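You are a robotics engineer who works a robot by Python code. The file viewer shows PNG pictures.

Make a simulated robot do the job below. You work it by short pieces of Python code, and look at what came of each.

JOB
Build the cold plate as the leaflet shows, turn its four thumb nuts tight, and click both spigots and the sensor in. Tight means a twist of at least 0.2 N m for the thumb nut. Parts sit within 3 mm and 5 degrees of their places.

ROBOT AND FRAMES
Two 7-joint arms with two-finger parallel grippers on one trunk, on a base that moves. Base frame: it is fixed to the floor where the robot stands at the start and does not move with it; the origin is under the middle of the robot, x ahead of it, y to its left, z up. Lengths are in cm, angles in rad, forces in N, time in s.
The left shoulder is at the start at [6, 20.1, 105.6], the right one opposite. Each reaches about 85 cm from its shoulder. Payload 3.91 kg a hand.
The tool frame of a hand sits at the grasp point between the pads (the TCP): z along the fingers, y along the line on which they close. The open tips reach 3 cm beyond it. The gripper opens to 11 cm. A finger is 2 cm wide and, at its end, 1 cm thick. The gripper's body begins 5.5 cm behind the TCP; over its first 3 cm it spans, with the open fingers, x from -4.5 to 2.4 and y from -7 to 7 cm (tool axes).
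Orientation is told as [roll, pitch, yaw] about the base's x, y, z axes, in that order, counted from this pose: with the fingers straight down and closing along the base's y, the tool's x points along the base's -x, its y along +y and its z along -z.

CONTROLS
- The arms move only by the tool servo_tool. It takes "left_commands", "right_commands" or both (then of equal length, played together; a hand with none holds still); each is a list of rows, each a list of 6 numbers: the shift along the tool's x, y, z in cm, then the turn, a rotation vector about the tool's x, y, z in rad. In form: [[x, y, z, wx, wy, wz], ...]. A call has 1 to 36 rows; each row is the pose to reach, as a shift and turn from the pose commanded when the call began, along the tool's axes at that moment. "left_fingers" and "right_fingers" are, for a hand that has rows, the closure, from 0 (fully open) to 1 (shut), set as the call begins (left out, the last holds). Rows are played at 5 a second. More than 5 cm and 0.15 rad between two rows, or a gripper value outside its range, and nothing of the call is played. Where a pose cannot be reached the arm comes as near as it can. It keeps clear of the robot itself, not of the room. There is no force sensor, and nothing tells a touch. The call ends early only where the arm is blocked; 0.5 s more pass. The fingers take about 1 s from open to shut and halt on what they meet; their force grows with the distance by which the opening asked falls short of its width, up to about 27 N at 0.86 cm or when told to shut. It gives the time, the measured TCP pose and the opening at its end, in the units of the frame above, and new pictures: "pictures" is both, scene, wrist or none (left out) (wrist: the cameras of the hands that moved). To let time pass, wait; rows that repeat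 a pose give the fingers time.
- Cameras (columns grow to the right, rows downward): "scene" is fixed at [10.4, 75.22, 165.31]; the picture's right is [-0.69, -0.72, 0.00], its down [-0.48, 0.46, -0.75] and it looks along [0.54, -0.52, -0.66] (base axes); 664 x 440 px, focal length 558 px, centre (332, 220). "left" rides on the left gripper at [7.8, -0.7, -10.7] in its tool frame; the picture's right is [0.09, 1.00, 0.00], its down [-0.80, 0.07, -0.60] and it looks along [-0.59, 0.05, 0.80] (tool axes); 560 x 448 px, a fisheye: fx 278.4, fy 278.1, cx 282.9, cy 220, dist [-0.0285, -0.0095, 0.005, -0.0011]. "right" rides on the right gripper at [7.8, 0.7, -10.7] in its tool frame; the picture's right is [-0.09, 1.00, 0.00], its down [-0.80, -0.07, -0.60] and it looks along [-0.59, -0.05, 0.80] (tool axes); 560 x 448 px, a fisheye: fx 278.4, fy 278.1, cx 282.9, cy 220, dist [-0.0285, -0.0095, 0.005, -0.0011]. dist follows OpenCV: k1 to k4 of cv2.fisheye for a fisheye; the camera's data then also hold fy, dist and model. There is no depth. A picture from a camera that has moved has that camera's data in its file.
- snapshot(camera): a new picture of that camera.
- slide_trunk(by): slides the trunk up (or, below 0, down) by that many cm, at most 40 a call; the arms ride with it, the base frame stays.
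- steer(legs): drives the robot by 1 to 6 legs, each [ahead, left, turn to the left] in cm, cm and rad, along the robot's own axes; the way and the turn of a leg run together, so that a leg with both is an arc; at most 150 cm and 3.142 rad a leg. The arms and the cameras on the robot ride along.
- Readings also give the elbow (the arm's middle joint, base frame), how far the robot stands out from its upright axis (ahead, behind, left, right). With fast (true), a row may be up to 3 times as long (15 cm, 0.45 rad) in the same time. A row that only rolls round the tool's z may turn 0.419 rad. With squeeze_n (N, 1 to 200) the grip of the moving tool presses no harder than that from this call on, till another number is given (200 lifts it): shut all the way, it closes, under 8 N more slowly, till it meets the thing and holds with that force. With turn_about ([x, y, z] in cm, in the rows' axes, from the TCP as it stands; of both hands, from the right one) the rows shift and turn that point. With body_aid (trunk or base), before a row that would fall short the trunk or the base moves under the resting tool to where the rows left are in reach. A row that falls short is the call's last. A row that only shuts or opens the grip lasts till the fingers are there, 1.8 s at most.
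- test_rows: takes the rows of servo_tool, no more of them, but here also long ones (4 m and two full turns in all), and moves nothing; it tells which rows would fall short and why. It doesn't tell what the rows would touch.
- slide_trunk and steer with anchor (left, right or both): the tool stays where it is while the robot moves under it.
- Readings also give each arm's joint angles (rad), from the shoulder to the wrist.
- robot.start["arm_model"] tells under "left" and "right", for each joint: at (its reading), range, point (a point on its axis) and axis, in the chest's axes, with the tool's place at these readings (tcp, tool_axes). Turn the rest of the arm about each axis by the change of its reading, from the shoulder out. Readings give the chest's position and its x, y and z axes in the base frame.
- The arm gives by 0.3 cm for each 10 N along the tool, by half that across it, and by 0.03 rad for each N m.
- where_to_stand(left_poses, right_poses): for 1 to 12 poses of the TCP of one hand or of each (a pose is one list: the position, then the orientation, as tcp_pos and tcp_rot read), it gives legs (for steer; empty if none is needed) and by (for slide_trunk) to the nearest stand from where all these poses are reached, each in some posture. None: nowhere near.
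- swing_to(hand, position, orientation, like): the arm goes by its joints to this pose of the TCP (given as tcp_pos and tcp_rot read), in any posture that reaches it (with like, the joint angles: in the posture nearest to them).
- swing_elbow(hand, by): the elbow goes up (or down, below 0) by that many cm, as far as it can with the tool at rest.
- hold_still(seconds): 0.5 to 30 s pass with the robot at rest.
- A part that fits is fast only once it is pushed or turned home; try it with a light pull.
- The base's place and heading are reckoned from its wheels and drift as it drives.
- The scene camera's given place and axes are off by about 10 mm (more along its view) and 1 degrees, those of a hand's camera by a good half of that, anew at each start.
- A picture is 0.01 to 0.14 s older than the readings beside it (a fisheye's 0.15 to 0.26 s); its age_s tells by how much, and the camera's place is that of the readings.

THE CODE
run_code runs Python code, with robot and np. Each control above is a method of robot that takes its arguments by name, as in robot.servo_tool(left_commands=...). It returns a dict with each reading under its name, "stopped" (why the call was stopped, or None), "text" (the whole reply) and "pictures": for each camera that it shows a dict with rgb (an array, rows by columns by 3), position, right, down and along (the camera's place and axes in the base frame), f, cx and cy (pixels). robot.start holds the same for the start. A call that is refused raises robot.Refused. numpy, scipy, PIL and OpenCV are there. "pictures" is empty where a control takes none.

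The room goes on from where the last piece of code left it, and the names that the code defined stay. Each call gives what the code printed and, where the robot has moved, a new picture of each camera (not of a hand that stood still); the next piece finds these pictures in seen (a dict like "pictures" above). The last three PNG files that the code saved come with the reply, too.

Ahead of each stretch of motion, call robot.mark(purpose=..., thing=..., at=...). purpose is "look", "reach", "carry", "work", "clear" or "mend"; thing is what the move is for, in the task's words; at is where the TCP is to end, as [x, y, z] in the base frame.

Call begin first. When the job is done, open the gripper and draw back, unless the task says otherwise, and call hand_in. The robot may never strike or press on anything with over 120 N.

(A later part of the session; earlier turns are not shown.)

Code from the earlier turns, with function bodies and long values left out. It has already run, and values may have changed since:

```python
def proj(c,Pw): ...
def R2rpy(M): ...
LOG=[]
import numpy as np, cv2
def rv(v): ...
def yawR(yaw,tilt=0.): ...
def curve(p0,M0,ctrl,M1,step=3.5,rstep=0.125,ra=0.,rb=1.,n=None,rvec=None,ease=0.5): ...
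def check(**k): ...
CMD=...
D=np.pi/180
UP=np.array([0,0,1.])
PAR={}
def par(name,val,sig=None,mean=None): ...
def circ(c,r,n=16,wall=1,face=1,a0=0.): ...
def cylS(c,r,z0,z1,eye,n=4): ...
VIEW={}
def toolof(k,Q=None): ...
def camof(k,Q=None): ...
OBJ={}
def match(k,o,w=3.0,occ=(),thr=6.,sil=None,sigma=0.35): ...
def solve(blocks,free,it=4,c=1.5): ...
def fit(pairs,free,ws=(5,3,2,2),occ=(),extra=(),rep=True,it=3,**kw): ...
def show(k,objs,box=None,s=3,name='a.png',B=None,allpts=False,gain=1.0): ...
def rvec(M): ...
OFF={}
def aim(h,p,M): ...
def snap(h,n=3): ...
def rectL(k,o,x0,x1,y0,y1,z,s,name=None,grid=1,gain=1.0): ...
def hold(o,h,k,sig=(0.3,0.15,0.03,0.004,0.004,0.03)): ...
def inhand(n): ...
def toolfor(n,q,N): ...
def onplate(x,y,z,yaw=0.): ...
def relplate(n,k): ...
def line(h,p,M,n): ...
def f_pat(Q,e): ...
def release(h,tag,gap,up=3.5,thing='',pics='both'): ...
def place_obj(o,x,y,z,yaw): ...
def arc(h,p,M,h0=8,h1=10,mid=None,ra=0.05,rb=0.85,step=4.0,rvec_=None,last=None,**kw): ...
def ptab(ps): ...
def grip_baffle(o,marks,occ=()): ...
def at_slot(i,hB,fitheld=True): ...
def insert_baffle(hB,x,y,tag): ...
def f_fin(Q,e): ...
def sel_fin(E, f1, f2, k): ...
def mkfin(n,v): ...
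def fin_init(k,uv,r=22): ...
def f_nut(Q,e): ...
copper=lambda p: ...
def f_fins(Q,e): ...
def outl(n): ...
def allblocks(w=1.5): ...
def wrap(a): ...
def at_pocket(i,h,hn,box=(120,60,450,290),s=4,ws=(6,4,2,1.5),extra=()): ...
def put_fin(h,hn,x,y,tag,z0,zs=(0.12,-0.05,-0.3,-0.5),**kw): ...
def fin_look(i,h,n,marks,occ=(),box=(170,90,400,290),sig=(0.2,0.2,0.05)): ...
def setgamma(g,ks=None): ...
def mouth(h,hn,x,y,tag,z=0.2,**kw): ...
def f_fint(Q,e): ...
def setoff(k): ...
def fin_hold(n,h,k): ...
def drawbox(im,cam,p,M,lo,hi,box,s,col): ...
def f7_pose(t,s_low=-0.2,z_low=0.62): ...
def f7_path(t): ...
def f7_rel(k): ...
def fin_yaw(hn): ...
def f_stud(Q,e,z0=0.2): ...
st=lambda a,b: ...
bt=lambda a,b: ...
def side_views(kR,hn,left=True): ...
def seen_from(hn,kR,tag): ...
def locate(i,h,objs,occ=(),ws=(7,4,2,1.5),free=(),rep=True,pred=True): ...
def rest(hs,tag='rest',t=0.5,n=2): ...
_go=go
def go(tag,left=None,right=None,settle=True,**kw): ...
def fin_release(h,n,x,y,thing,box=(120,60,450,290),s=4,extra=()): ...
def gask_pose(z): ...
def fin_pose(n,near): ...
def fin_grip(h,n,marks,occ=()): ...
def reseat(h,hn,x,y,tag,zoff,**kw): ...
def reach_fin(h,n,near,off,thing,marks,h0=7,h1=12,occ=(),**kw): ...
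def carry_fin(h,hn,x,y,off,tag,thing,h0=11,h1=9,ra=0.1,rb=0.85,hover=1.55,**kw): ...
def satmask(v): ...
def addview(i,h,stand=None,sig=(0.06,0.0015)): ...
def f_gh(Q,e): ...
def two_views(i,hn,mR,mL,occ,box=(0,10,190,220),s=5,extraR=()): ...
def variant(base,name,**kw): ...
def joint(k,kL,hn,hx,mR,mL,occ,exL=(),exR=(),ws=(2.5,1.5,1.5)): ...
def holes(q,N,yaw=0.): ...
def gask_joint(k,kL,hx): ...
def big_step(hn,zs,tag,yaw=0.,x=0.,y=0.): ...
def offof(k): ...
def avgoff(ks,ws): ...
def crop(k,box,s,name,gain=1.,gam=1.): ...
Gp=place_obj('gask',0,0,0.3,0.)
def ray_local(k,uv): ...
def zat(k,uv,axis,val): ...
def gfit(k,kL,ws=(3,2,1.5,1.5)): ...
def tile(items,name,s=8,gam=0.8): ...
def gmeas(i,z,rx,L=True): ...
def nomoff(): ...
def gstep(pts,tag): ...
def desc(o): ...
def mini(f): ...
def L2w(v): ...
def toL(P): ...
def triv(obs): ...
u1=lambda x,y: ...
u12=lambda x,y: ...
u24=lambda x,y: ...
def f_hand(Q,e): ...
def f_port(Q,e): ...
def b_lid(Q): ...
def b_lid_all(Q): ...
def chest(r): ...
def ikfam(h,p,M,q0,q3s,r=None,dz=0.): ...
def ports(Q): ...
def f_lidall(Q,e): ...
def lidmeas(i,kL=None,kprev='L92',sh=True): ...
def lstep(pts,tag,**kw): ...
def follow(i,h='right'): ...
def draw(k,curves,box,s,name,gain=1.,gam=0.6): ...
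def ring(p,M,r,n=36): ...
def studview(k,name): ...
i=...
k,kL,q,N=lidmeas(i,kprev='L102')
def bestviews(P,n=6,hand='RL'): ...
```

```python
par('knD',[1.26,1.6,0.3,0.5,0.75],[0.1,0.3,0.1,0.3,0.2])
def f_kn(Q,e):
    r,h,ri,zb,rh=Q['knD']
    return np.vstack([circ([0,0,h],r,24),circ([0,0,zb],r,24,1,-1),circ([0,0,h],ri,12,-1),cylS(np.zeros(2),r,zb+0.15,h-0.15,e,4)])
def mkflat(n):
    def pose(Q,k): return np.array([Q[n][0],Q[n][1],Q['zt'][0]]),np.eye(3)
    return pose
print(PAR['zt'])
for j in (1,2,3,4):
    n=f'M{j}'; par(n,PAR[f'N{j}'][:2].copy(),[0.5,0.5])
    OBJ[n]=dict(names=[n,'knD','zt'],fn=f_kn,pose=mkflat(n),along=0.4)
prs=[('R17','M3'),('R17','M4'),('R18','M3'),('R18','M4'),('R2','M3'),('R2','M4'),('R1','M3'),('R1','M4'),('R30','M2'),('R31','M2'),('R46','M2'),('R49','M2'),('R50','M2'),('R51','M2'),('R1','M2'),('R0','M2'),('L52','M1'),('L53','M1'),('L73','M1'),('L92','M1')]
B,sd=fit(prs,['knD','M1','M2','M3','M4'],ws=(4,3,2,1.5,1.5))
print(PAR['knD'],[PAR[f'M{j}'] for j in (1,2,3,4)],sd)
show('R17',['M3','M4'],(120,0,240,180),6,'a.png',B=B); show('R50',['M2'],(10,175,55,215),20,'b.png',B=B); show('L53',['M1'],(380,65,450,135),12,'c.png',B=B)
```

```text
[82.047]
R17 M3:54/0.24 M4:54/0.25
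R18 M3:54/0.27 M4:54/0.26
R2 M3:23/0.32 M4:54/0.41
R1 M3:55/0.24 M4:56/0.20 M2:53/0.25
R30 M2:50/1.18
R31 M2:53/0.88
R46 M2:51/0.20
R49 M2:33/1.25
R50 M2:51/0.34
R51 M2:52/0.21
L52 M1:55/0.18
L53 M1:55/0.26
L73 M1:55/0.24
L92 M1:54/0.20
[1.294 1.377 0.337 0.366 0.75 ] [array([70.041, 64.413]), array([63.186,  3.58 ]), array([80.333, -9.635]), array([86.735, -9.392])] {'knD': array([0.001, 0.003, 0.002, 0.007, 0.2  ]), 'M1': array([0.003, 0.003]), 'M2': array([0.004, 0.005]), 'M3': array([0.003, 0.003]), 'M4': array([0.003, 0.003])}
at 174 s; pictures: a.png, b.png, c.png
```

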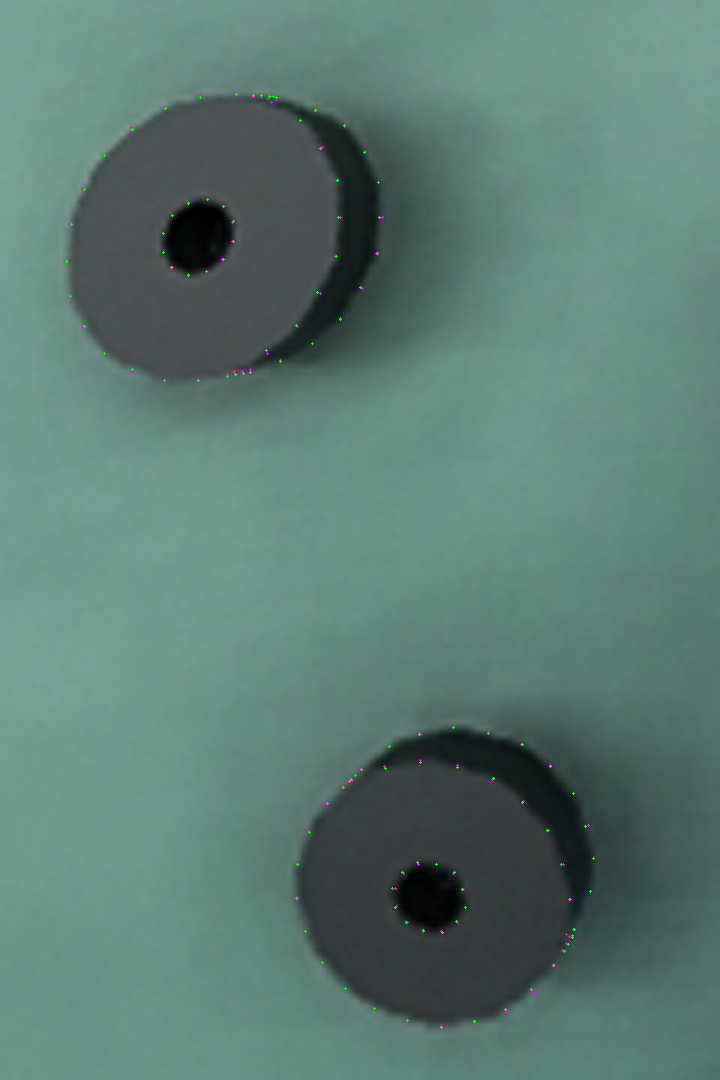

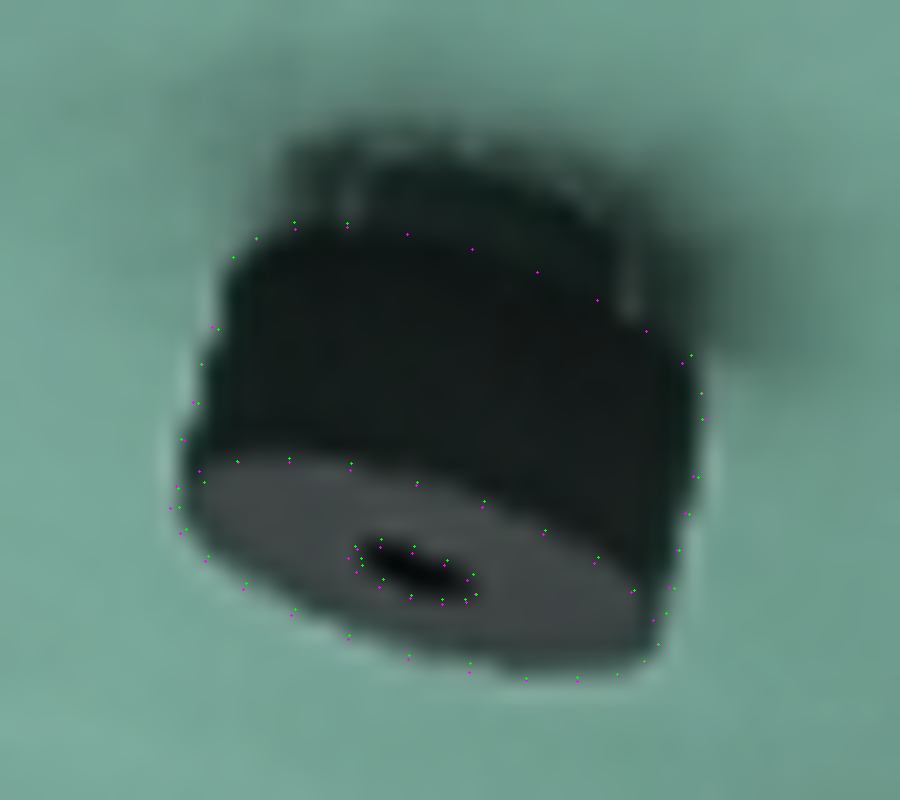

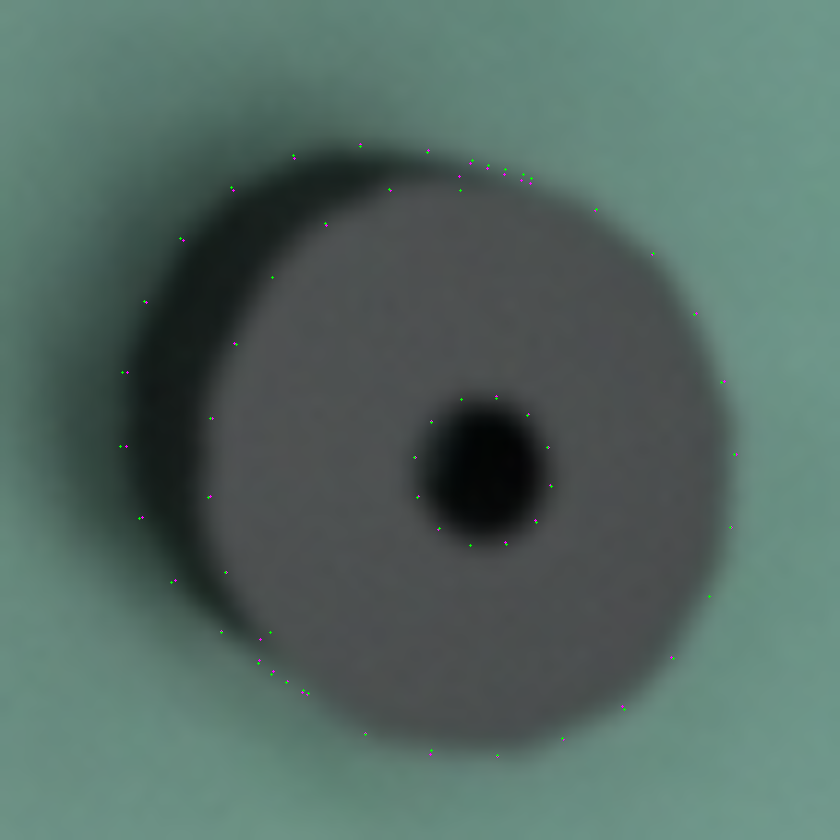

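```python
i=release('right','Lrel',3.2,up=3.6,thing='lid',pics='wrist')
Lp=place_obj('lid',0.025,0.158,1.5,-90*D)
OBJ[Lp]['names']=list(dict.fromkeys(OBJ[Lp]['names']))
k=addview(i,'right',sig=(0.15,0.0015)); kL=snap('left',3); PAR['n'+kL]=PAR['nL113'].copy()
fit([(k,Lp)],['n'+k],ws=(6,4,2,1.5))
for w in (3,2,1.5,1.5):
    Bs=[match(k,o,w,[Gp,Lp]) for o in (Lp,'stud')]+[match(kL,o,w,[Gp,Lp]) for o in ['plate','rack','N1','stud',Gp,Lp]]
    Bs=[b for b in Bs if b]; sd=solve(Bs,['n'+k,'n'+kL,Lp],it=2)
print([(b['k'],b['o'],len(b['I']),round(float(np.median(np.abs(b['f'](PAR)))*.35*1.48),2)) for b in Bs]); print(PAR[Lp],sd[Lp])
show(k,[Lp,'stud'],(60,0,500,280),3,'a.png',B=Bs); show(kL,['plate','stud',Lp,Gp],(0,0,190,230),5,'b.png',B=Bs)
kRl,kLl=k,kL
```

```text
114 Lrel right n 5 tcp [61.51 28.81 91.62] rot [ 0.     0.    -1.645] err [-0.167  0.076  0.066] [-0.005  0.001 -0.002] gap 3.18 q [-0.979, 1.077, -0.133, 1.351, -0.119, 0.993, 2.627] zc 105.54
R114 lidp:137/0.18
[('R114', 'lidp', 137, 0.16), ('R114', 'stud', 8, 0.27), ('L115', 'plate', 8, 0.86), ('L115', 'rack', 48, 0.09), ('L115', 'N1', 35, 0.24), ('L115', 'stud', 16, 0.57), ('L115', 'gaskp', 14, 0.28), ('L115', 'lidp', 149, 0.25)]
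[ 0.006  0.127  1.458 -0.    -0.004  0.   ] [0.014 0.01  0.022 0.001 0.001 0.001]
at 176 s; pictures: scene, right, a.png, b.png
```

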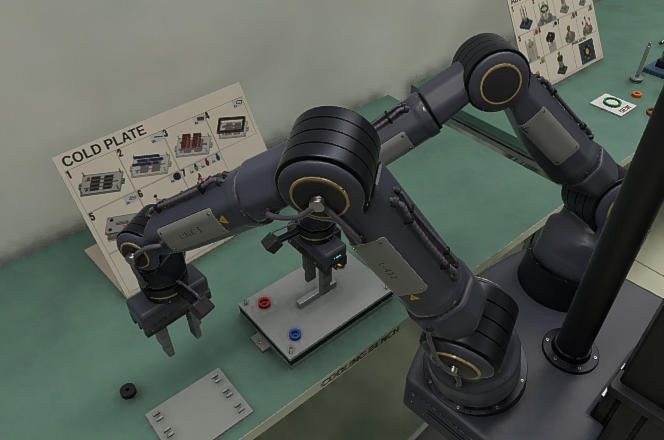

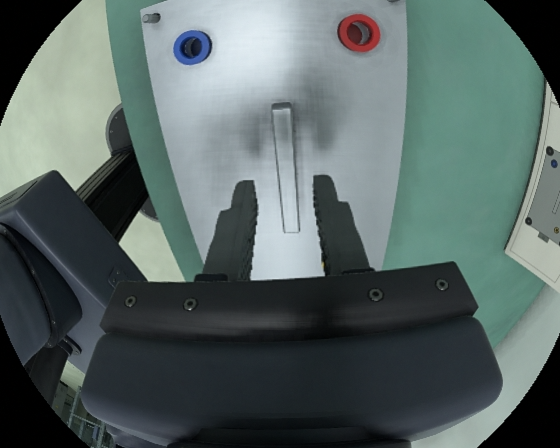

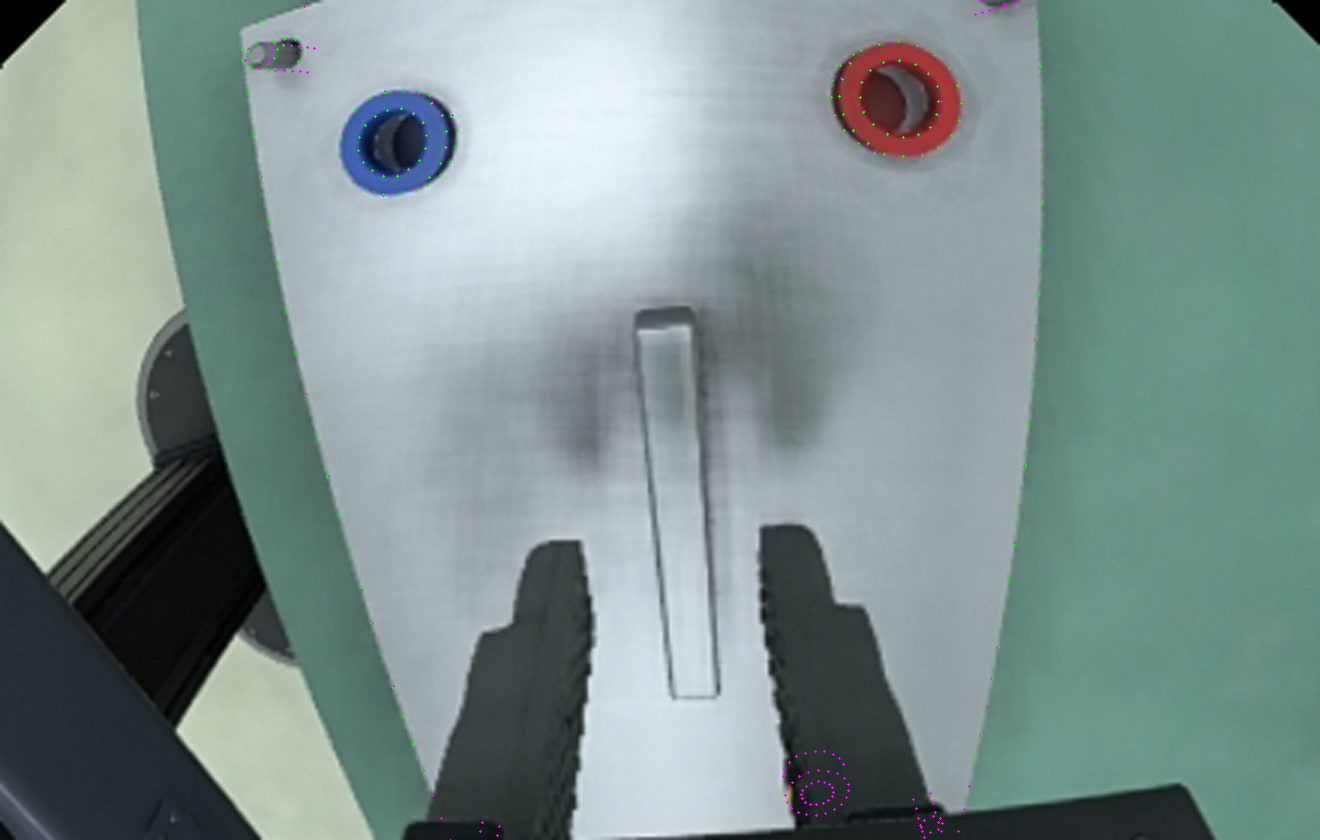

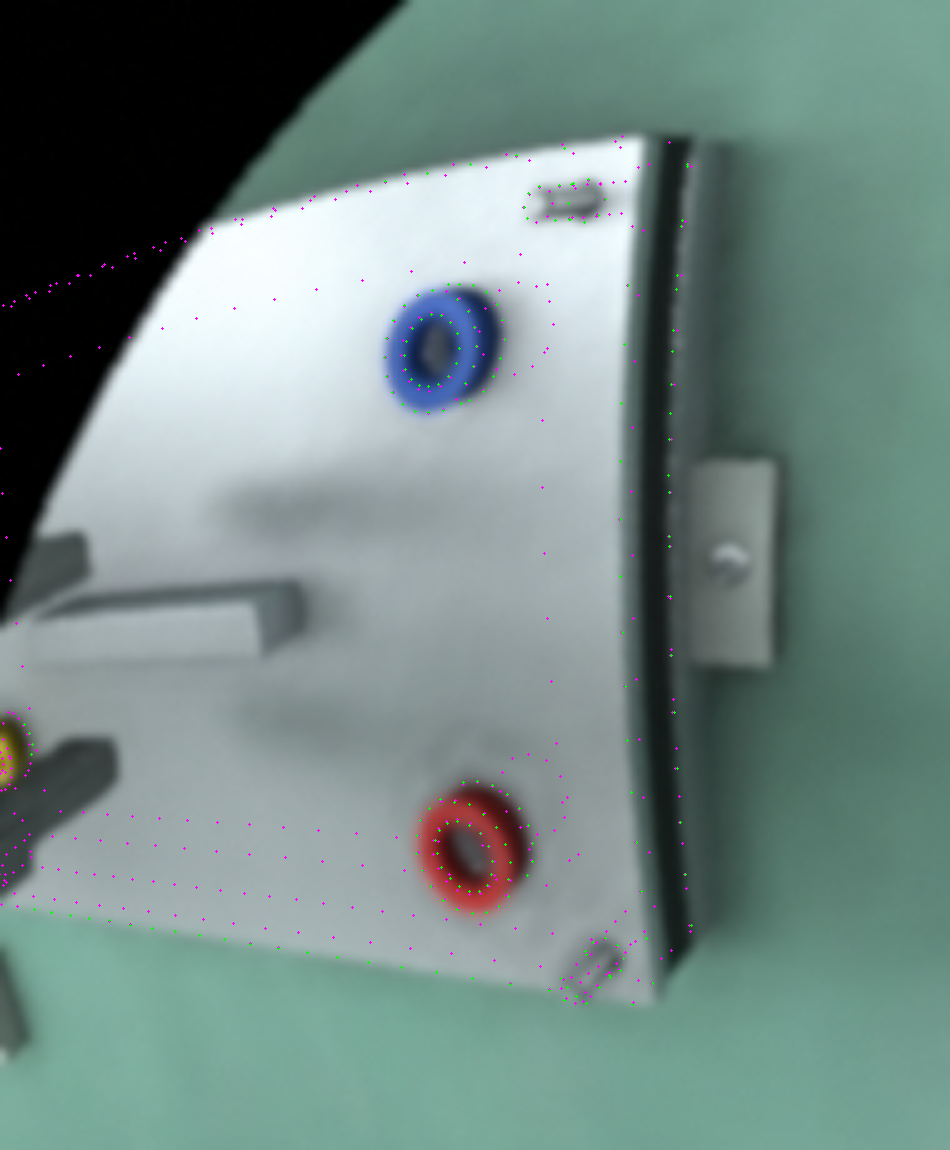

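```python
r=LOG[-1]['r']; print({a:r[a] for a in r if 'left' in a})
STUD={'FL':(7.098,11.508),'NL':(-7.098,11.508),'FR':(7.098,-11.508),'NR':(-7.098,-11.508)}
for h,ss in (('left',('FL','NL')),('right',('FR','NR'))):
    q0=np.array(r[h+'_joint angles']); q0[6]=0
    for s in ss:
        p=onplate(*STUD[s],6.8)[0]
        for q,el,c in ikfam(h,p,yawR(0),q0,[0.3,0.0,-0.3]): print(h,s,p.round(1),q.round(2),el.round(0),round(c,3))
for h,n in (('left','M1'),('left','M2'),('right','M3'),('right','M4')):
    q0=np.array(r[h+'_joint angles']); q0[6]=0
    for q,el,c in ikfam(h,np.r_[PAR[n],85.6],yawR(0),q0,[0.]): print(h,n,q.round(2),el.round(0),round(c,3))
mini(curve); mini(_go)
```

```text
{'left_tcp_pos': [65.12, 54.96, 95.15], 'left_tcp_rot': [-0.002, 0.0, -0.001], 'left_finger_gap': 3.95, 'left_joint angles': [0.316, 0.382, -0.278, 1.635, -0.234, 0.956, -0.45], 'left_elbow': [42.0, 43.83, 133.8], 'trunk travel left (down, up)': [-50.0, 9.0]}
left FL [69.5 39.6 90.1] [ 0.42  0.55  0.3   1.77 -0.66  0.9   0.27] [ 46.  46. 130.] 0.0
left FL [69.5 39.6 90.1] [ 0.19  0.53  0.    1.77 -0.48  0.83  0.13] [ 47.  43. 132.] 0.0
left FL [69.5 39.6 90.1] [-0.03  0.55 -0.3   1.77 -0.27  0.78 -0.04] [ 48.  39. 133.] 0.0
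left NL [55.4 40.7 90.1] [ 0.6   0.23  0.3   2.24 -0.67  0.68  0.22] [ 36.  45. 135.] 0.0
left NL [55.4 40.7 90.1] [ 0.33  0.22  0.    2.24 -0.58  0.64  0.13] [ 37.  43. 136.] 0.0
left NL [55.4 40.7 90.1] [ 0.06  0.23 -0.3   2.24 -0.47  0.61  0.03] [ 38.  41. 136.] 0.0
right FR [67.8 16.7 90.1] [-0.43  0.97  0.3   1.53 -0.64  1.    1.08] [ 55.  -6. 128.] 0.0
right FR [67.8 16.7 90.1] [-0.63  0.94  0.    1.53 -0.36  0.91  0.89] [ 52.  -2. 130.] 0.0
right FR [67.8 16.7 90.1] [-0.83  0.97 -0.3   1.53 -0.05  0.88  0.66] [ 49.   2. 131.] 0.0
right NR [53.7 17.7 90.1] [-0.64  0.83  0.3   1.92 -0.63  0.81  1.41] [ 50.  -5. 132.] 0.0
right NR [53.7 17.7 90.1] [-0.88  0.8   0.    1.92 -0.34  0.72  1.17] [ 46.  -1. 134.] 0.0
right NR [53.7 17.7 90.1] [-1.11  0.83 -0.3   1.92 -0.    0.69  0.88] [ 41.   2. 135.] 0.0
left M1 [ 0.68  0.75  0.    1.22 -0.33  0.97 -0.52] [ 48.  52. 124.] 0.0
left M2 [-0.64  0.95  0.    1.73 -0.43  0.72  1.  ] [ 52.  21. 130.] 0.0
right M3 [-0.02  0.91  0.    1.37 -0.45  0.91  0.31] [ 57. -17. 125.] 0.0
right M4 [-0.02  1.08  0.    1.02 -0.4   1.08  0.22] [ 60. -16. 121.] 0.0
RESUME p0 BUILD_ list + NULL ctrl CALL + C np linspace + NULL|self 0 1 400 CALL T np array + NULL|self T GET_IT t SWAP BUILD_ SWAP GET_IT FOR_IT t bez + NULL C, t CALL LIST_A JUMP_B END_FO POP_TO SWAP t CALL Pp rvec POP_JU Rot from_matrix + NULL|self M1, M0 T @ CALL as_rotvec + NULL|self CALL JUMP_F np array + NULL|self rvec float CALL w np r_ 0 np cumsum + NULL|self np linalg norm + NULL|self np diff + NULL|self Pp 0 ('axis',) CALL_K 1 ('axis',) CALL_K CALL BUILD_ BINARY s s -1 BINARY 1e-06 COMPAR POP_JU s s -1 BINARY / JUMP_F T sn np clip + NULL|self sn ra - rb, ra - / 0 1 CALL lin 0.5 lin * 0.5 sstep + NULL sn ra, rb CALL * + a np r_ 0 np cumsum + NULL|self np maximum + NULL|self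 np diff + NULL|self s CALL step / np diff + NULL|self a CALL np linalg norm + NULL|self w CALL * rstep / CALL CALL BUILD_ BINARY cost cost -1 BINARY tot n POP_JU max + NULL 1 int + NULL np ceil + NULL|self tot 1 0.2 ease * + * CALL CALL CALL n np arange + NULL|self 1 n 1 + CALL n / u 1 ease 0.6 * - u * ease 0.6 * sstep + NULL u CALL * + u BUILD_ out u GET_IT FOR_IT x tot 0 COMPAR POP_JU np interp + NULL|self x tot * cost T CALL JUMP_F 1.0 t out append + NULL|self bez + NULL C, t CALL rv + NULL w np interp + NULL|self t, T a CALL * CALL M0 @ BUILD_ CALL POP_TO JUMP_B END_FO POP_TO out RETURN SWAP POP_TO SWAP t RERAIS
RESUME BUILD_ a max + NULL len + NULL left COPY TO_BOO POP_JU POP_TO BUILD_ CALL len + NULL right COPY TO_BOO POP_JU POP_TO BUILD_ CALL CALL n 'left' left, lf BUILD_ 'right' right, rf BUILD_ BUILD_ GET_IT FOR_IT UNPACK h, v f v TO_BOO POP_JU JUMP_B v, v -1 BINARY BUILD_ n len + NULL v CALL - * + v rows_of + NULL h, v CALL a, h '_commands' + STORE_SUBSCR f POP_JU JUMP_B float + NULL np clip + NULL|self 1 f 11.0 / - 0 1 CALL CALL a, h '_fingers' + STORE_SUBSCR JUMP_B END_FO POP_TO robot servo_tool PUSH_N () 'pictures' pics BUILD_ a DICT_M kw DICT_M CALL_F r 'left' left BUILD_ 'right' right BUILD_ BUILD_ GET_IT FOR_IT UNPACK h, v v TO_BOO POP_JU JUMP_B np array + NULL|self v -1 BINARY 0 BINARY CALL v -1 BINARY 1 BINARY copy + NULL|self CALL BUILD_ CMD h STORE_SUBSCR JUMP_B END_FO POP_TO keep + NULL tag, r CALL i CMD GET_IT h SWAP BUILD_ SWAP GET_IT FOR_IT h, h CMD h BINARY 0 BINARY copy + NULL|self CALL CMD h BINARY 1 BINARY copy + NULL|self CALL BUILD_ MAP_AD JUMP_B END_FO POP_TO SWAP h LOG i BINARY 'cmd' STORE_SUBSCR r 'stopped' BINARY TO_BOO POP_JU print + NULL 'STOPPED' r 'stopped' BINARY r 'text' BINARY CALL POP_TO verbose TO_BOO POP_JU 'left' left BUILD_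 'right' right BUILD_ BUILD_ GET_IT FOR_IT UNPACK h, v v TO_BOO POP_JU JUMP_B rpy2R + NULL r, h '_tcp_rot' + BINARY CALL M print + NULL i, tag h 'n' n 'tcp' np array + NULL|self r, h '_tcp_pos' + BINARY CALL 'rot' np array + NULL|self r, h '_tcp_rot' + BINARY CALL 'err' np array + NULL|self r, h '_tcp_pos' + BINARY CALL CMD h BINARY 0 BINARY - Rot from_matrix + NULL|self M CMD h BINARY 1 BINARY T @ CALL as_rotvec + NULL|self CALL 'gap' r, h '_finger_gap' + BINARY 'q' r, h '_joint angles' + BINARY 'zc' r 'chest position' BINARY 2 BINARY CALL POP_TO JUMP_B END_FO POP_TO i RETURN SWAP POP_TO SWAP h RERAIS
at 176 s; pictures: none, as the robot has not moved
```

```python
OFF['right']=(np.array([0.0,0.03,0.0]),np.eye(3)); OFF['left']=(np.array([-0.05,0.0,0.1]),np.eye(3))
ZG=82.047+1.377-0.8+2.987
def pnut(n,dz=0.): return np.r_[PAR[n],ZG+dz]
def yaw_of(M): return R2rpy(M)[2]
YAW={'left':0.0,'right':-1.644}
def path(h,p,yaw,ctrl,n=None,ra=0.03,rb=0.9,step=3.5,last=0.6):
    p0,M0=CMD[h]; p1,M1=aim(h,p,yawR(yaw)); dy=yaw-YAW[h]
    w=rvec(M1@(rv([0,0,dy])@M0).T)+np.array([0,0,dy])
    ps=curve(p0,M0,[np.array(c,float) for c in ctrl(p0,p1)]+[p1],M1,step=step,ra=ra,rb=rb,n=n,rvec=w,rstep=0.135)
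    ps[-1]=(p1,M1)
    if last:
        a=ps[-2][0]-p1; ps.insert(-1,(p1+a*min(0.4,last/np.linalg.norm(a)),M1))
    return ps
def steps(h,ps):
    q=[CMD[h]]+ps; return max(np.linalg.norm(a[0]-b[0]) for a,b in zip(q,q[1:])),max(np.linalg.norm(rvec(a[1]@b[1].T)) for a,b in zip(q,q[1:]))
yR,yL=1.05,1.0
pr=path('right',pnut('M3',0.4),yR,lambda a,b:[a+UP*3,(a+b)/2*[1,1,0]+[0,0,97],b+UP*13+[-1,2,0],b+UP*6],n=24)
pl_=path('left',pnut('M1',0.4),yL,lambda a,b:[b+UP*8+[-1,-2,0],b+UP*4],n=24)
print(len(pr),steps('right',pr),steps('left',pl_))
for a,b in zip(pr,pl_): print(a[0].round(1),round(yaw_of(a[1]),2),b[0].round(1),round(yaw_of(b[1]),2))
print(check(left=pl_,right=pr))
```

```text
25 (np.float64(2.683191758784662), np.float64(0.14116806415049615)) (np.float64(0.9337710211850757), np.float64(0.05161908497600093))
[62.4 27.1 92.9] -1.61 [65.4 55.7 94.9] 0.01
[63.5 25.1 93.7] -1.52 [65.8 56.4 94.8] 0.05
[64.4 23.2 94.2] -1.41 [66.1 57.  94.6] 0.09
[65.2 21.4 94.6] -1.3 [66.4 57.5 94.5] 0.13
[66.1 19.7 94.9] -1.18 [66.6 58.  94.3] 0.18
[66.9 18.  95.1] -1.05 [66.9 58.5 94.1] 0.22
[67.7 16.4 95.4] -0.92 [67.2 59.  94. ] 0.27
[68.5 14.7 95.6] -0.79 [67.4 59.4 93.8] 0.32
[69.3 13.1 95.7] -0.65 [67.7 59.9 93.5] 0.37
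[70.  11.5 95.8] -0.51 [67.9 60.3 93.3] 0.42
[70.8  9.9 95.9] -0.37 [68.2 60.8 93. ] 0.47
[71.6  8.3 96. ] -0.23 [68.4 61.2 92.7] 0.52
[72.4  6.7 96. ] -0.09 [68.6 61.6 92.4] 0.57
[73.2  5.1 96. ] 0.05 [68.8 62.  92.1] 0.62
[74.   3.4 95.9] 0.19 [69.  62.4 91.7] 0.67
[74.8  1.8 95.8] 0.33 [69.2 62.7 91.3] 0.72
[75.6  0.1 95.5] 0.46 [69.4 63.  90.8] 0.77
[76.4 -1.6 95.2] 0.59 [69.5 63.4 90.3] 0.82
[77.3 -3.4 94.7] 0.71 [69.7 63.6 89.8] 0.87
[78.2 -5.2 93.9] 0.83 [69.8 63.9 89.2] 0.91
[79.1 -7.1 92.7] 0.95 [69.9 64.1 88.5] 0.95
[79.9 -8.7 90.7] 1.05 [70.  64.3 87.7] 0.99
[80.2 -9.5 88.3] 1.05 [70.1 64.4 86.8] 1.0
[80.3 -9.6 86.6] 1.05 [70.1 64.4 86.3] 1.0
[80.3 -9.7 86. ] 1.05 [70.1 64.4 85.9] 1.0
every row is in reach
at 176 s; pictures: scene
```

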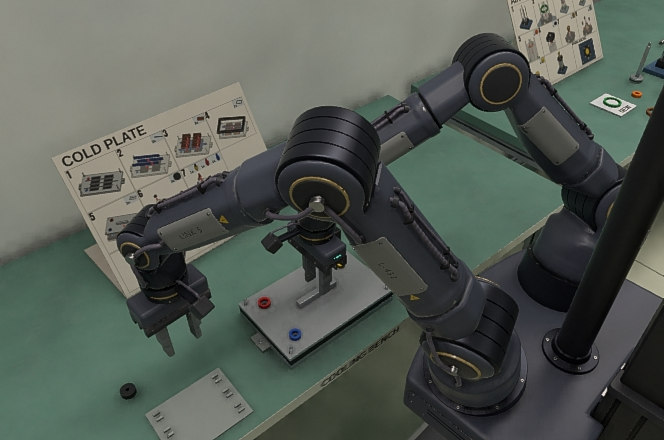

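```python
robot.mark(purpose='reach',thing='thumb nuts (one for each hand)',at=[float(v) for v in pnut('M3')])
i=go('N13down',left=pl_,right=pr,lf=4.2,rf=4.2); YAW={'left':yL,'right':yR}
kR,B,sd=locate(i,'right',['M3','M4'],ws=(7,5,3,2,1.5)); show(kR,['M3','M4','hold'],(0,0,560,300),2,'a.png',B=B)
kL,B,sd=locate(i,'left',['M1','rack'],ws=(7,5,3,2,1.5)); show(kL,['M1','rack'],(0,0,560,300),2,'b.png',B=B)
print(toolof(kR)[0]-pnut('M3'),toolof(kL)[0]-pnut('M1'))
```

```text
116 N13down left n 26 tcp [70.08 64.42 85.84] rot [0.    0.    1.002] err [-0.011  0.007 -0.071] [0.    0.    0.002] gap 4.17 q [0.44, 0.778, -0.435, 1.225, 0.049, 0.948, 0.251] zc 105.59
116 N13down right n 26 tcp [80.22 -9.66 86.16] rot [ 0.    -0.001  1.046] err [-0.113  0.005  0.149] [ 0.001 -0.    -0.004] gap 4.2 q [0.164, 0.916, 0.318, 1.396, -0.731, 1.005, -0.557] zc 105.59
R116 M3:51/0.30 M4:10/0.25
R116 true- cam [ 0.17 -0.08 -0.  ] [-0.2  0.  -0.9] | read [ 0.01 -0.1  -0.09] [0.3 0.1 0.1] | cmd [-0.1  -0.1   0.06] [ 1.1 -0.4 -3.9]
L116 M1:50/0.19 rack:26/0.13
L116 true- cam [-0.05  0.14  0.02] [ 0.7 -0.9 -2.4] | read [-0.04 -0.03  0.01] [ 1.6  0.2 -2.4] | cmd [-0.06 -0.02 -0.06] [ 1.6  0.2 -0.4]
[-0.104 -0.127  0.458] [-0.006 -0.018  0.235]
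at 181 s; pictures: scene, right, left, a.png, b.png
```

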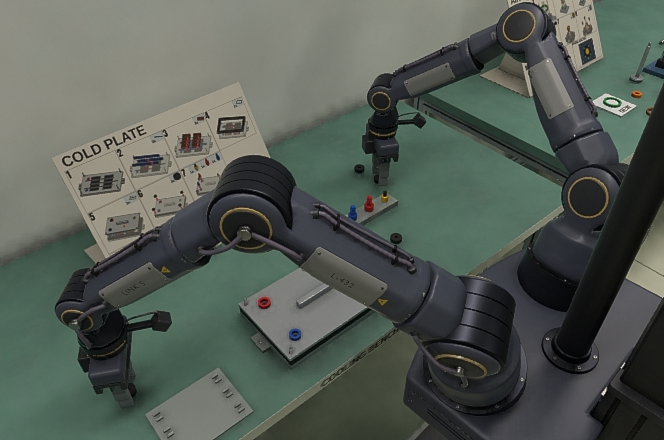

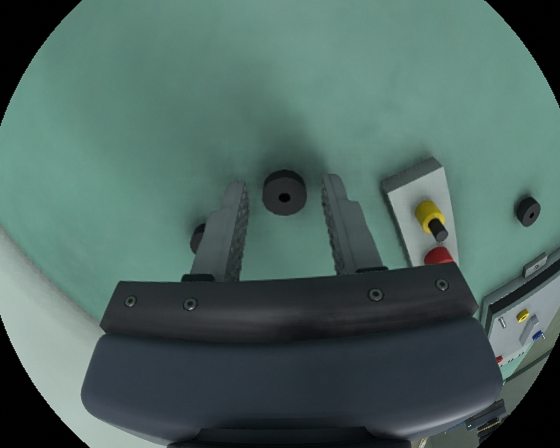

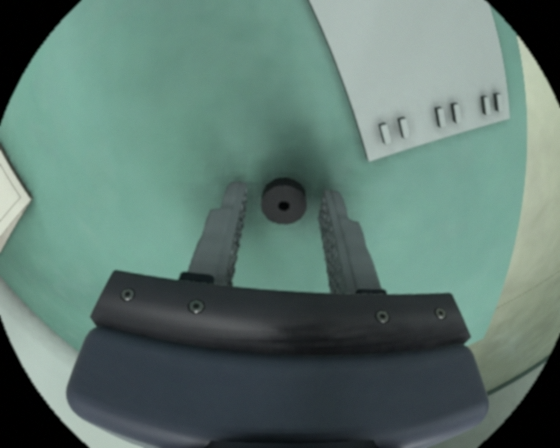

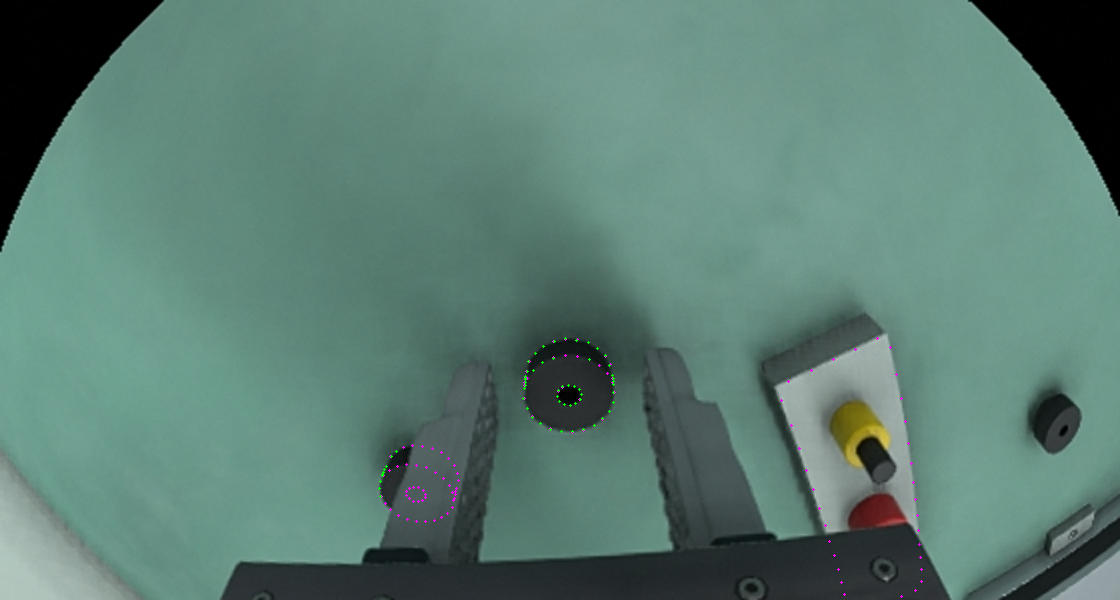

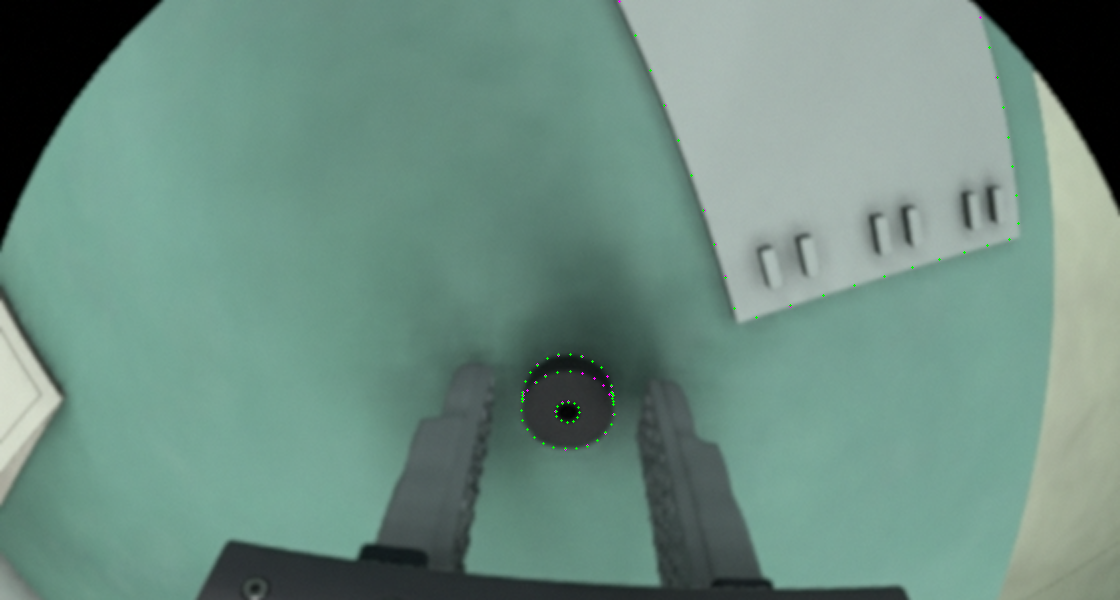

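```python
aR=aim('right',pnut('M3'),yawR(yR)); aL=aim('left',pnut('M1'),yawR(yL))
i=go('N13go',left=[aL],right=[aR],settle=False,pics='none')
i=go('N13grip',left=[aL]*3,right=[aR]*3,lf=0,rf=0)
kR,B,sd=locate(i,'right',['M3','M4','hold','M2'],free=['M3'],ws=(5,3,2,1.5)); show(kR,['M3'],(230,140,340,240),8,'a.png',B=B)
kL,B,sd=locate(i,'left',['M1','rack'],free=['M1'],ws=(5,3,2,1.5)); show(kL,['M1'],(230,150,340,250),8,'b.png',B=B)
hN={}
for h,n,k in (('right','M3',kR),('left','M1',kL)):
    hN[h]=hold(n,h,k,sig=(0.1,0.05,0.05,0.01,0.02,0.001)); fit([(k,hN[h])],[hN[h]],ws=(2,1.5)); print(h,PAR[hN[h]],inhand(hN[h])[0])
```

```text
117 N13go left n 1 tcp [70.07 64.52 85.56] rot [0.    0.    1.002] err [-0.027  0.088 -0.116] [0.001 0.    0.002] gap 4.17 q [0.443, 0.782, -0.433, 1.225, 0.051, 0.944, 0.248] zc 105.59
117 N13go right n 1 tcp [80.18 -9.54 85.77] rot [-0.002  0.003  1.056] err [-0.257 -0.003  0.217] [-0.003 -0.     0.002] gap 4.2 q [0.162, 0.927, 0.314, 1.391, -0.737, 1.002, -0.562] zc 105.59
118 N13grip left n 4 tcp [70.11 64.5  85.54] rot [0.    0.002 1.002] err [ 0.013  0.068 -0.136] [-0.001  0.001  0.002] gap 2.33 q [0.443, 0.785, -0.433, 1.22, 0.051, 0.948, 0.25] zc 105.59
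118 N13grip right n 4 tcp [80.23 -9.57 85.8 ] rot [0.    0.005 1.056] err [-0.207 -0.033  0.247] [-0.004  0.002  0.002] gap 2.44 q [0.162, 0.929, 0.314, 1.386, -0.735, 1.007, -0.565] zc 105.59
R118 M3:15/0.23 M4:26/0.16 hold:20/0.20 M2:53/0.15
R118 true- cam [ 0.06 -0.05 -0.17] [-3.  -0.9 -0.8] | read [ 0.08 -0.07 -0.08] [-1.3 -0.5 -1.4] | cmd [-0.13 -0.1   0.17] [-5.2  1.8  0.8]
L118 M1:17/0.12 rack:25/0.06
L118 true- cam [-0.09  0.08 -0.09] [-0.6 -2.1  0.9] | read [-0.07 -0.06  0.02] [ 0.6  0.9 -1.3] | cmd [-0.06  0.01 -0.11] [-0.5  2.   0.2]
R118 M3h:15/0.21
right [-0.021 -0.     3.677 -0.     0.004 -0.   ] [-0.021 -0.     3.677]
L118 M1h:17/0.08
left [-0.001 -0.001  3.52  -0.002 -0.    -0.   ] [-0.001 -0.001  3.52 ]
at 184 s; pictures: scene, right, left, a.png, b.png
```

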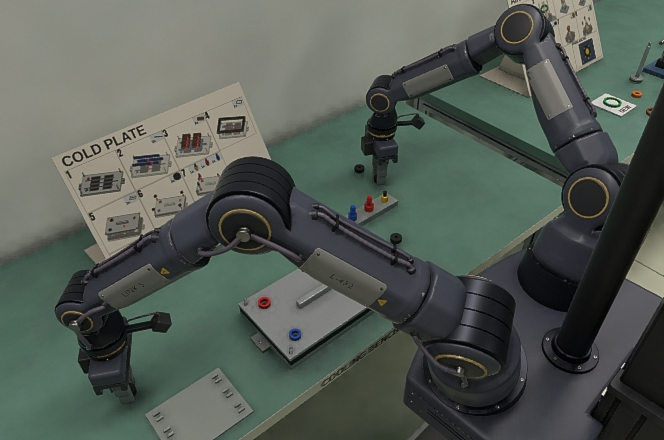

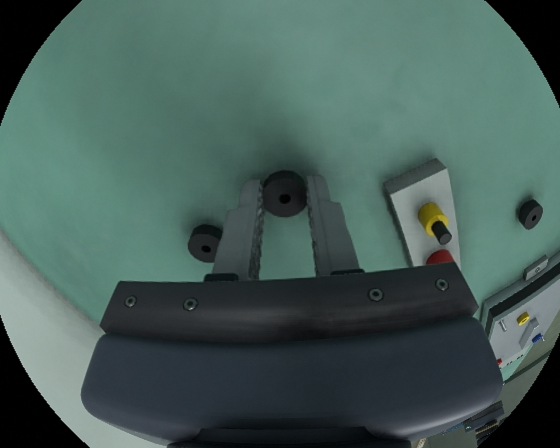

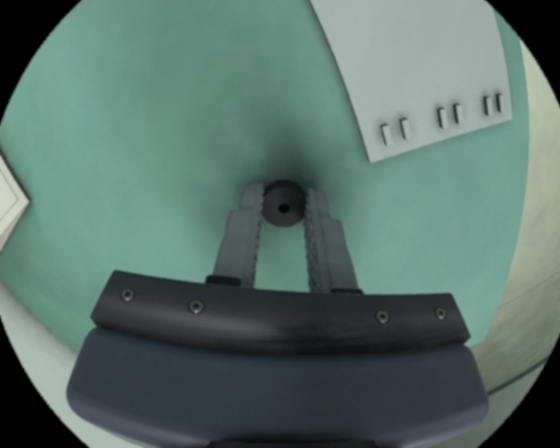

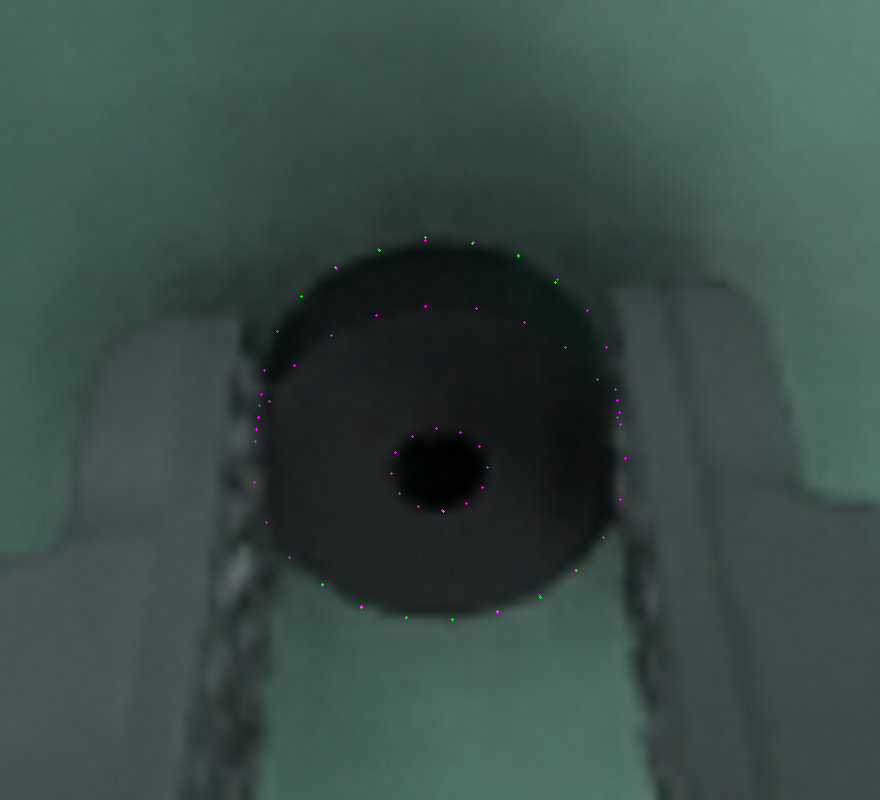

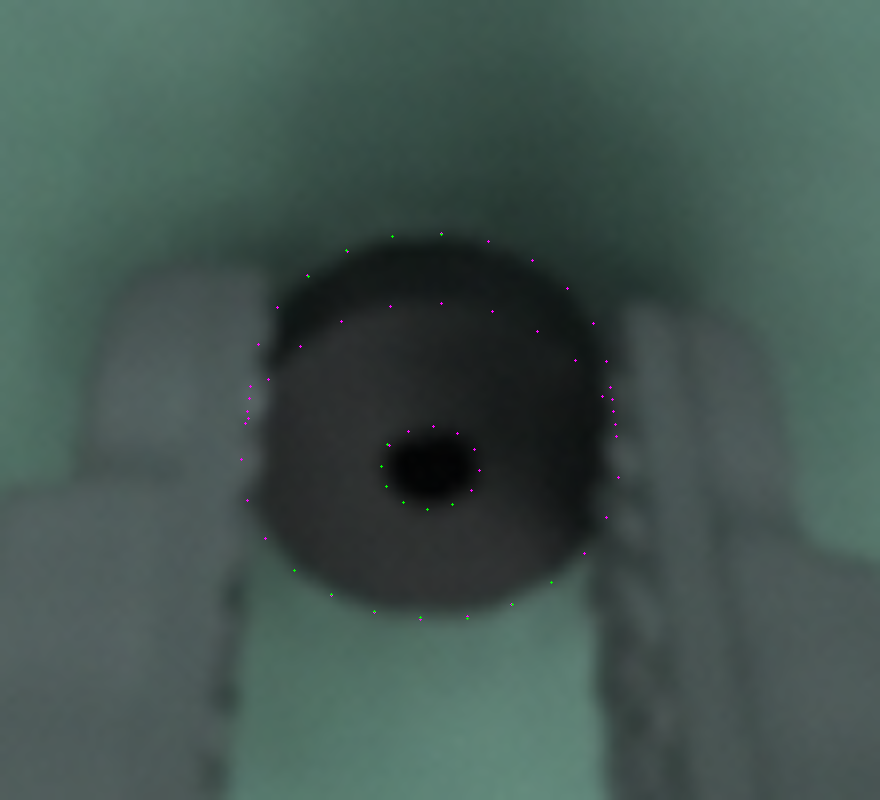

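```python
for o in ['M1','M2','M3','M4']+list(hN.values()): OBJ[o]['thr']=0.8
def nutpose(h,s,z,yaw,dx=0.,dy=0.):
    """TCP pose that puts the held nut's bottom centre on stud s at height z"""
    M=yawR(yaw); t=inhand(hN[h])[0]
    return onplate(STUD[s][0]+dx,STUD[s][1]+dy,z)[0]-M@t, M
OFF['right']=(np.array([-0.08,0.03,0.05]),np.eye(3)); OFF['left']=(np.array([-0.1,0.0,0.1]),np.eye(3))
SS={'left':'NL','right':'FR'}; Y0={'left':2.55,'right':3.5}
pR=nutpose('right','FR',4.0,Y0['right'])[0]; pL=nutpose('left','NL',4.0,Y0['left'])[0]
pr=path('right',pR,Y0['right'],lambda a,b:[a+UP*9,a+UP*14+[-1,2,0],b+UP*7+[1,-2,0],b+UP*3],n=23,ra=0.08,rb=0.92)
pl_=path('left',pL,Y0['left'],lambda a,b:[a+UP*6,a+UP*9+[-1,-2,0],b+UP*5+[1,2,0],b+UP*2.5],n=23,ra=0.08,rb=0.92)
print(len(pr),steps('right',pr),steps('left',pl_))
for a,b in zip(pr,pl_): print(a[0].round(1),round(yaw_of(a[1]),2),b[0].round(1),round(yaw_of(b[1]),2))
t=check(left=pl_,right=pr); print(t)
```

```text
24 (np.float64(2.25685196676449), np.float64(0.13398138017121805)) (np.float64(1.7467574435425397), np.float64(0.08882762827528091))
[80.4 -9.5 87.8] 1.05 [70.1 64.4 87.2] 1.0
[80.2 -9.1 90. ] 1.12 [69.8 64.  88.7] 1.01
[79.9 -8.4 91.7] 1.22 [69.3 63.1 90.1] 1.07
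[79.5 -7.5 93.1] 1.33 [68.6 62.  91.2] 1.15
[78.9 -6.4 94.1] 1.44 [67.9 60.9 91.8] 1.22
[78.4 -5.2 94.8] 1.56 [67.3 59.7 92.4] 1.3
[77.8 -4.  95.4] 1.69 [66.6 58.6 92.8] 1.38
[77.2 -2.8 95.8] 1.81 [65.9 57.5 93.1] 1.47
[76.6 -1.5 96.2] 1.94 [65.2 56.4 93.3] 1.55
[76.  -0.3 96.4] 2.08 [64.5 55.3 93.5] 1.64
[75.4  1.  96.6] 2.21 [63.8 54.3 93.7] 1.73
[74.8  2.2 96.6] 2.34 [63.2 53.2 93.8] 1.82
[74.2  3.5 96.7] 2.48 [62.5 52.1 93.9] 1.91
[73.6  4.8 96.7] 2.61 [61.8 51.  94. ] 2.0
[73.   6.  96.6] 2.74 [61.1 49.9 94. ] 2.08
[72.4  7.3 96.4] 2.87 [60.4 48.7 94. ] 2.17
[71.8  8.6 96.2] 2.99 [59.7 47.6 94. ] 2.25
[71.1 10.  96. ] 3.11 [58.9 46.3 93.9] 2.33
[70.5 11.4 95.6] -3.06 [58.1 45.1 93.7] 2.4
[69.8 12.8 95.1] -2.95 [57.3 43.7 93.4] 2.48
[69.  14.4 94.3] -2.85 [56.4 42.3 92.9] 2.54
[68.2 16.  93. ] -2.78 [55.7 41.1 92.1] 2.55
[68.  16.5 91.5] -2.78 [55.6 40.8 91.3] 2.55
[67.9 16.6 90.9] -2.78 [55.5 40.7 90.7] 2.55
every row is in reach
at 184 s; pictures: scene
```

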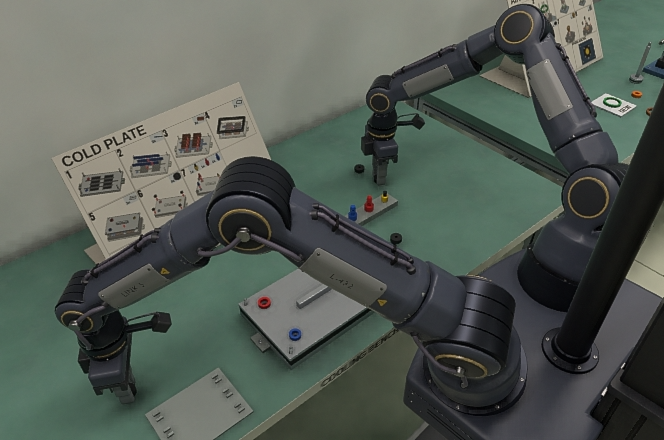

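```python
robot.mark(purpose='carry',thing='thumb nuts to the far-right and near-left studs',at=[float(v) for v in pR])
i=go('N13carry',left=pl_,right=pr); YAW=dict(Y0)
LM=[Lp,'stud',Gp,'plate']
OBJ['lhp']=dict(OBJ['lh'],pose=OBJ[Lp]['pose'],names=OBJ[Lp]['names']+['handD'])
def b_nut(Q):
    r,h,ri,zb,rh=Q['knD']; return [([0,0,(h+zb)/2],[r,r*0.62,(h-zb)/2]),([0,0,(h+zb)/2],[r*0.62,r,(h-zb)/2]),([0,0,(h+zb)/2],[r*.85,r*.85,(h-zb)/2])]
def nutmeas(i,h,name=None,box=(130,60,440,290),s=4,extra=(),occ=()):
    n=hN[h]; ob=variant(n,n+'o',boxes=b_nut)
    k,B,sd=locate(i,h,LM+list(extra),occ=[Lp,Gp,ob]+list(occ),ws=(6,4,2,1.5,1.5))
    Bn,sn=fit([(k,n)],[n],ws=(2,1.5))
    q,N=relplate(n,k); print(h,'nut-stud',q-np.r_[STUD[SS[h]],0],'tilt',rvec(N)[:2],'sd',sd['n'+k][:3],'inhand',PAR[n])
    if name: show(k,LM+[n]+list(extra),box,s,name,B=B+Bn)
    return k
kR=nutmeas(i,'right','a.png'); kL=nutmeas(i,'left','b.png')
```

```text
119 N13carry left n 25 tcp [55.46 40.73 90.81] rot [-0.001 -0.002  2.55 ] err [-0.003  0.07   0.085] [ 0.002  0.001 -0.   ] gap 2.33 q [-0.538, 0.321, -0.99, 2.241, -0.101, 0.579, 2.218] zc 105.48
119 N13carry right n 25 tcp [67.97 16.82 90.92] rot [ 0.     0.003 -2.782] err [ 0.042  0.178 -0.012] [ 0.001 -0.003  0.001] gap 2.44 q [-0.155, 1.098, 0.773, 1.524, -1.028, 1.243, -2.197] zc 105.48
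R119 lidp:177/0.20 stud:14/0.42 gaskp:20/0.91 plate:15/0.53
R119 true- cam [-0.11 -0.01  0.  ] [-1.8 -5.2  1.1] | read [-0.13 -0.05 -0.02] [-1.6 -1.8 -1.4] | cmd [-0.09  0.13 -0.04] [-0.6 -4.6 -0.2]
R119 M3h:19/0.32
right nut-stud [-0.006  0.094  3.924] tilt [-0.002  0.001] sd [0.012 0.011 0.023] inhand [-0.025  0.004  3.667  0.002  0.002  0.   ]
L119 lidp:87/0.14
L119 true- cam [-0.28  0.27  0.08] [0.3 0.8 0.2] | read [-0.12  0.16 -0.05] [1.4 1.1 1.4] | cmd [-0.13  0.23  0.03] [3.3 2.2 1.4]
L119 M1h:28/0.21
left nut-stud [-0.061  0.245  3.919] tilt [0.003 0.001] sd [0.011 0.007 0.017] inhand [-0.012 -0.002  3.533 -0.003  0.003 -0.   ]
at 189 s; pictures: scene, right, left, a.png, b.png
```

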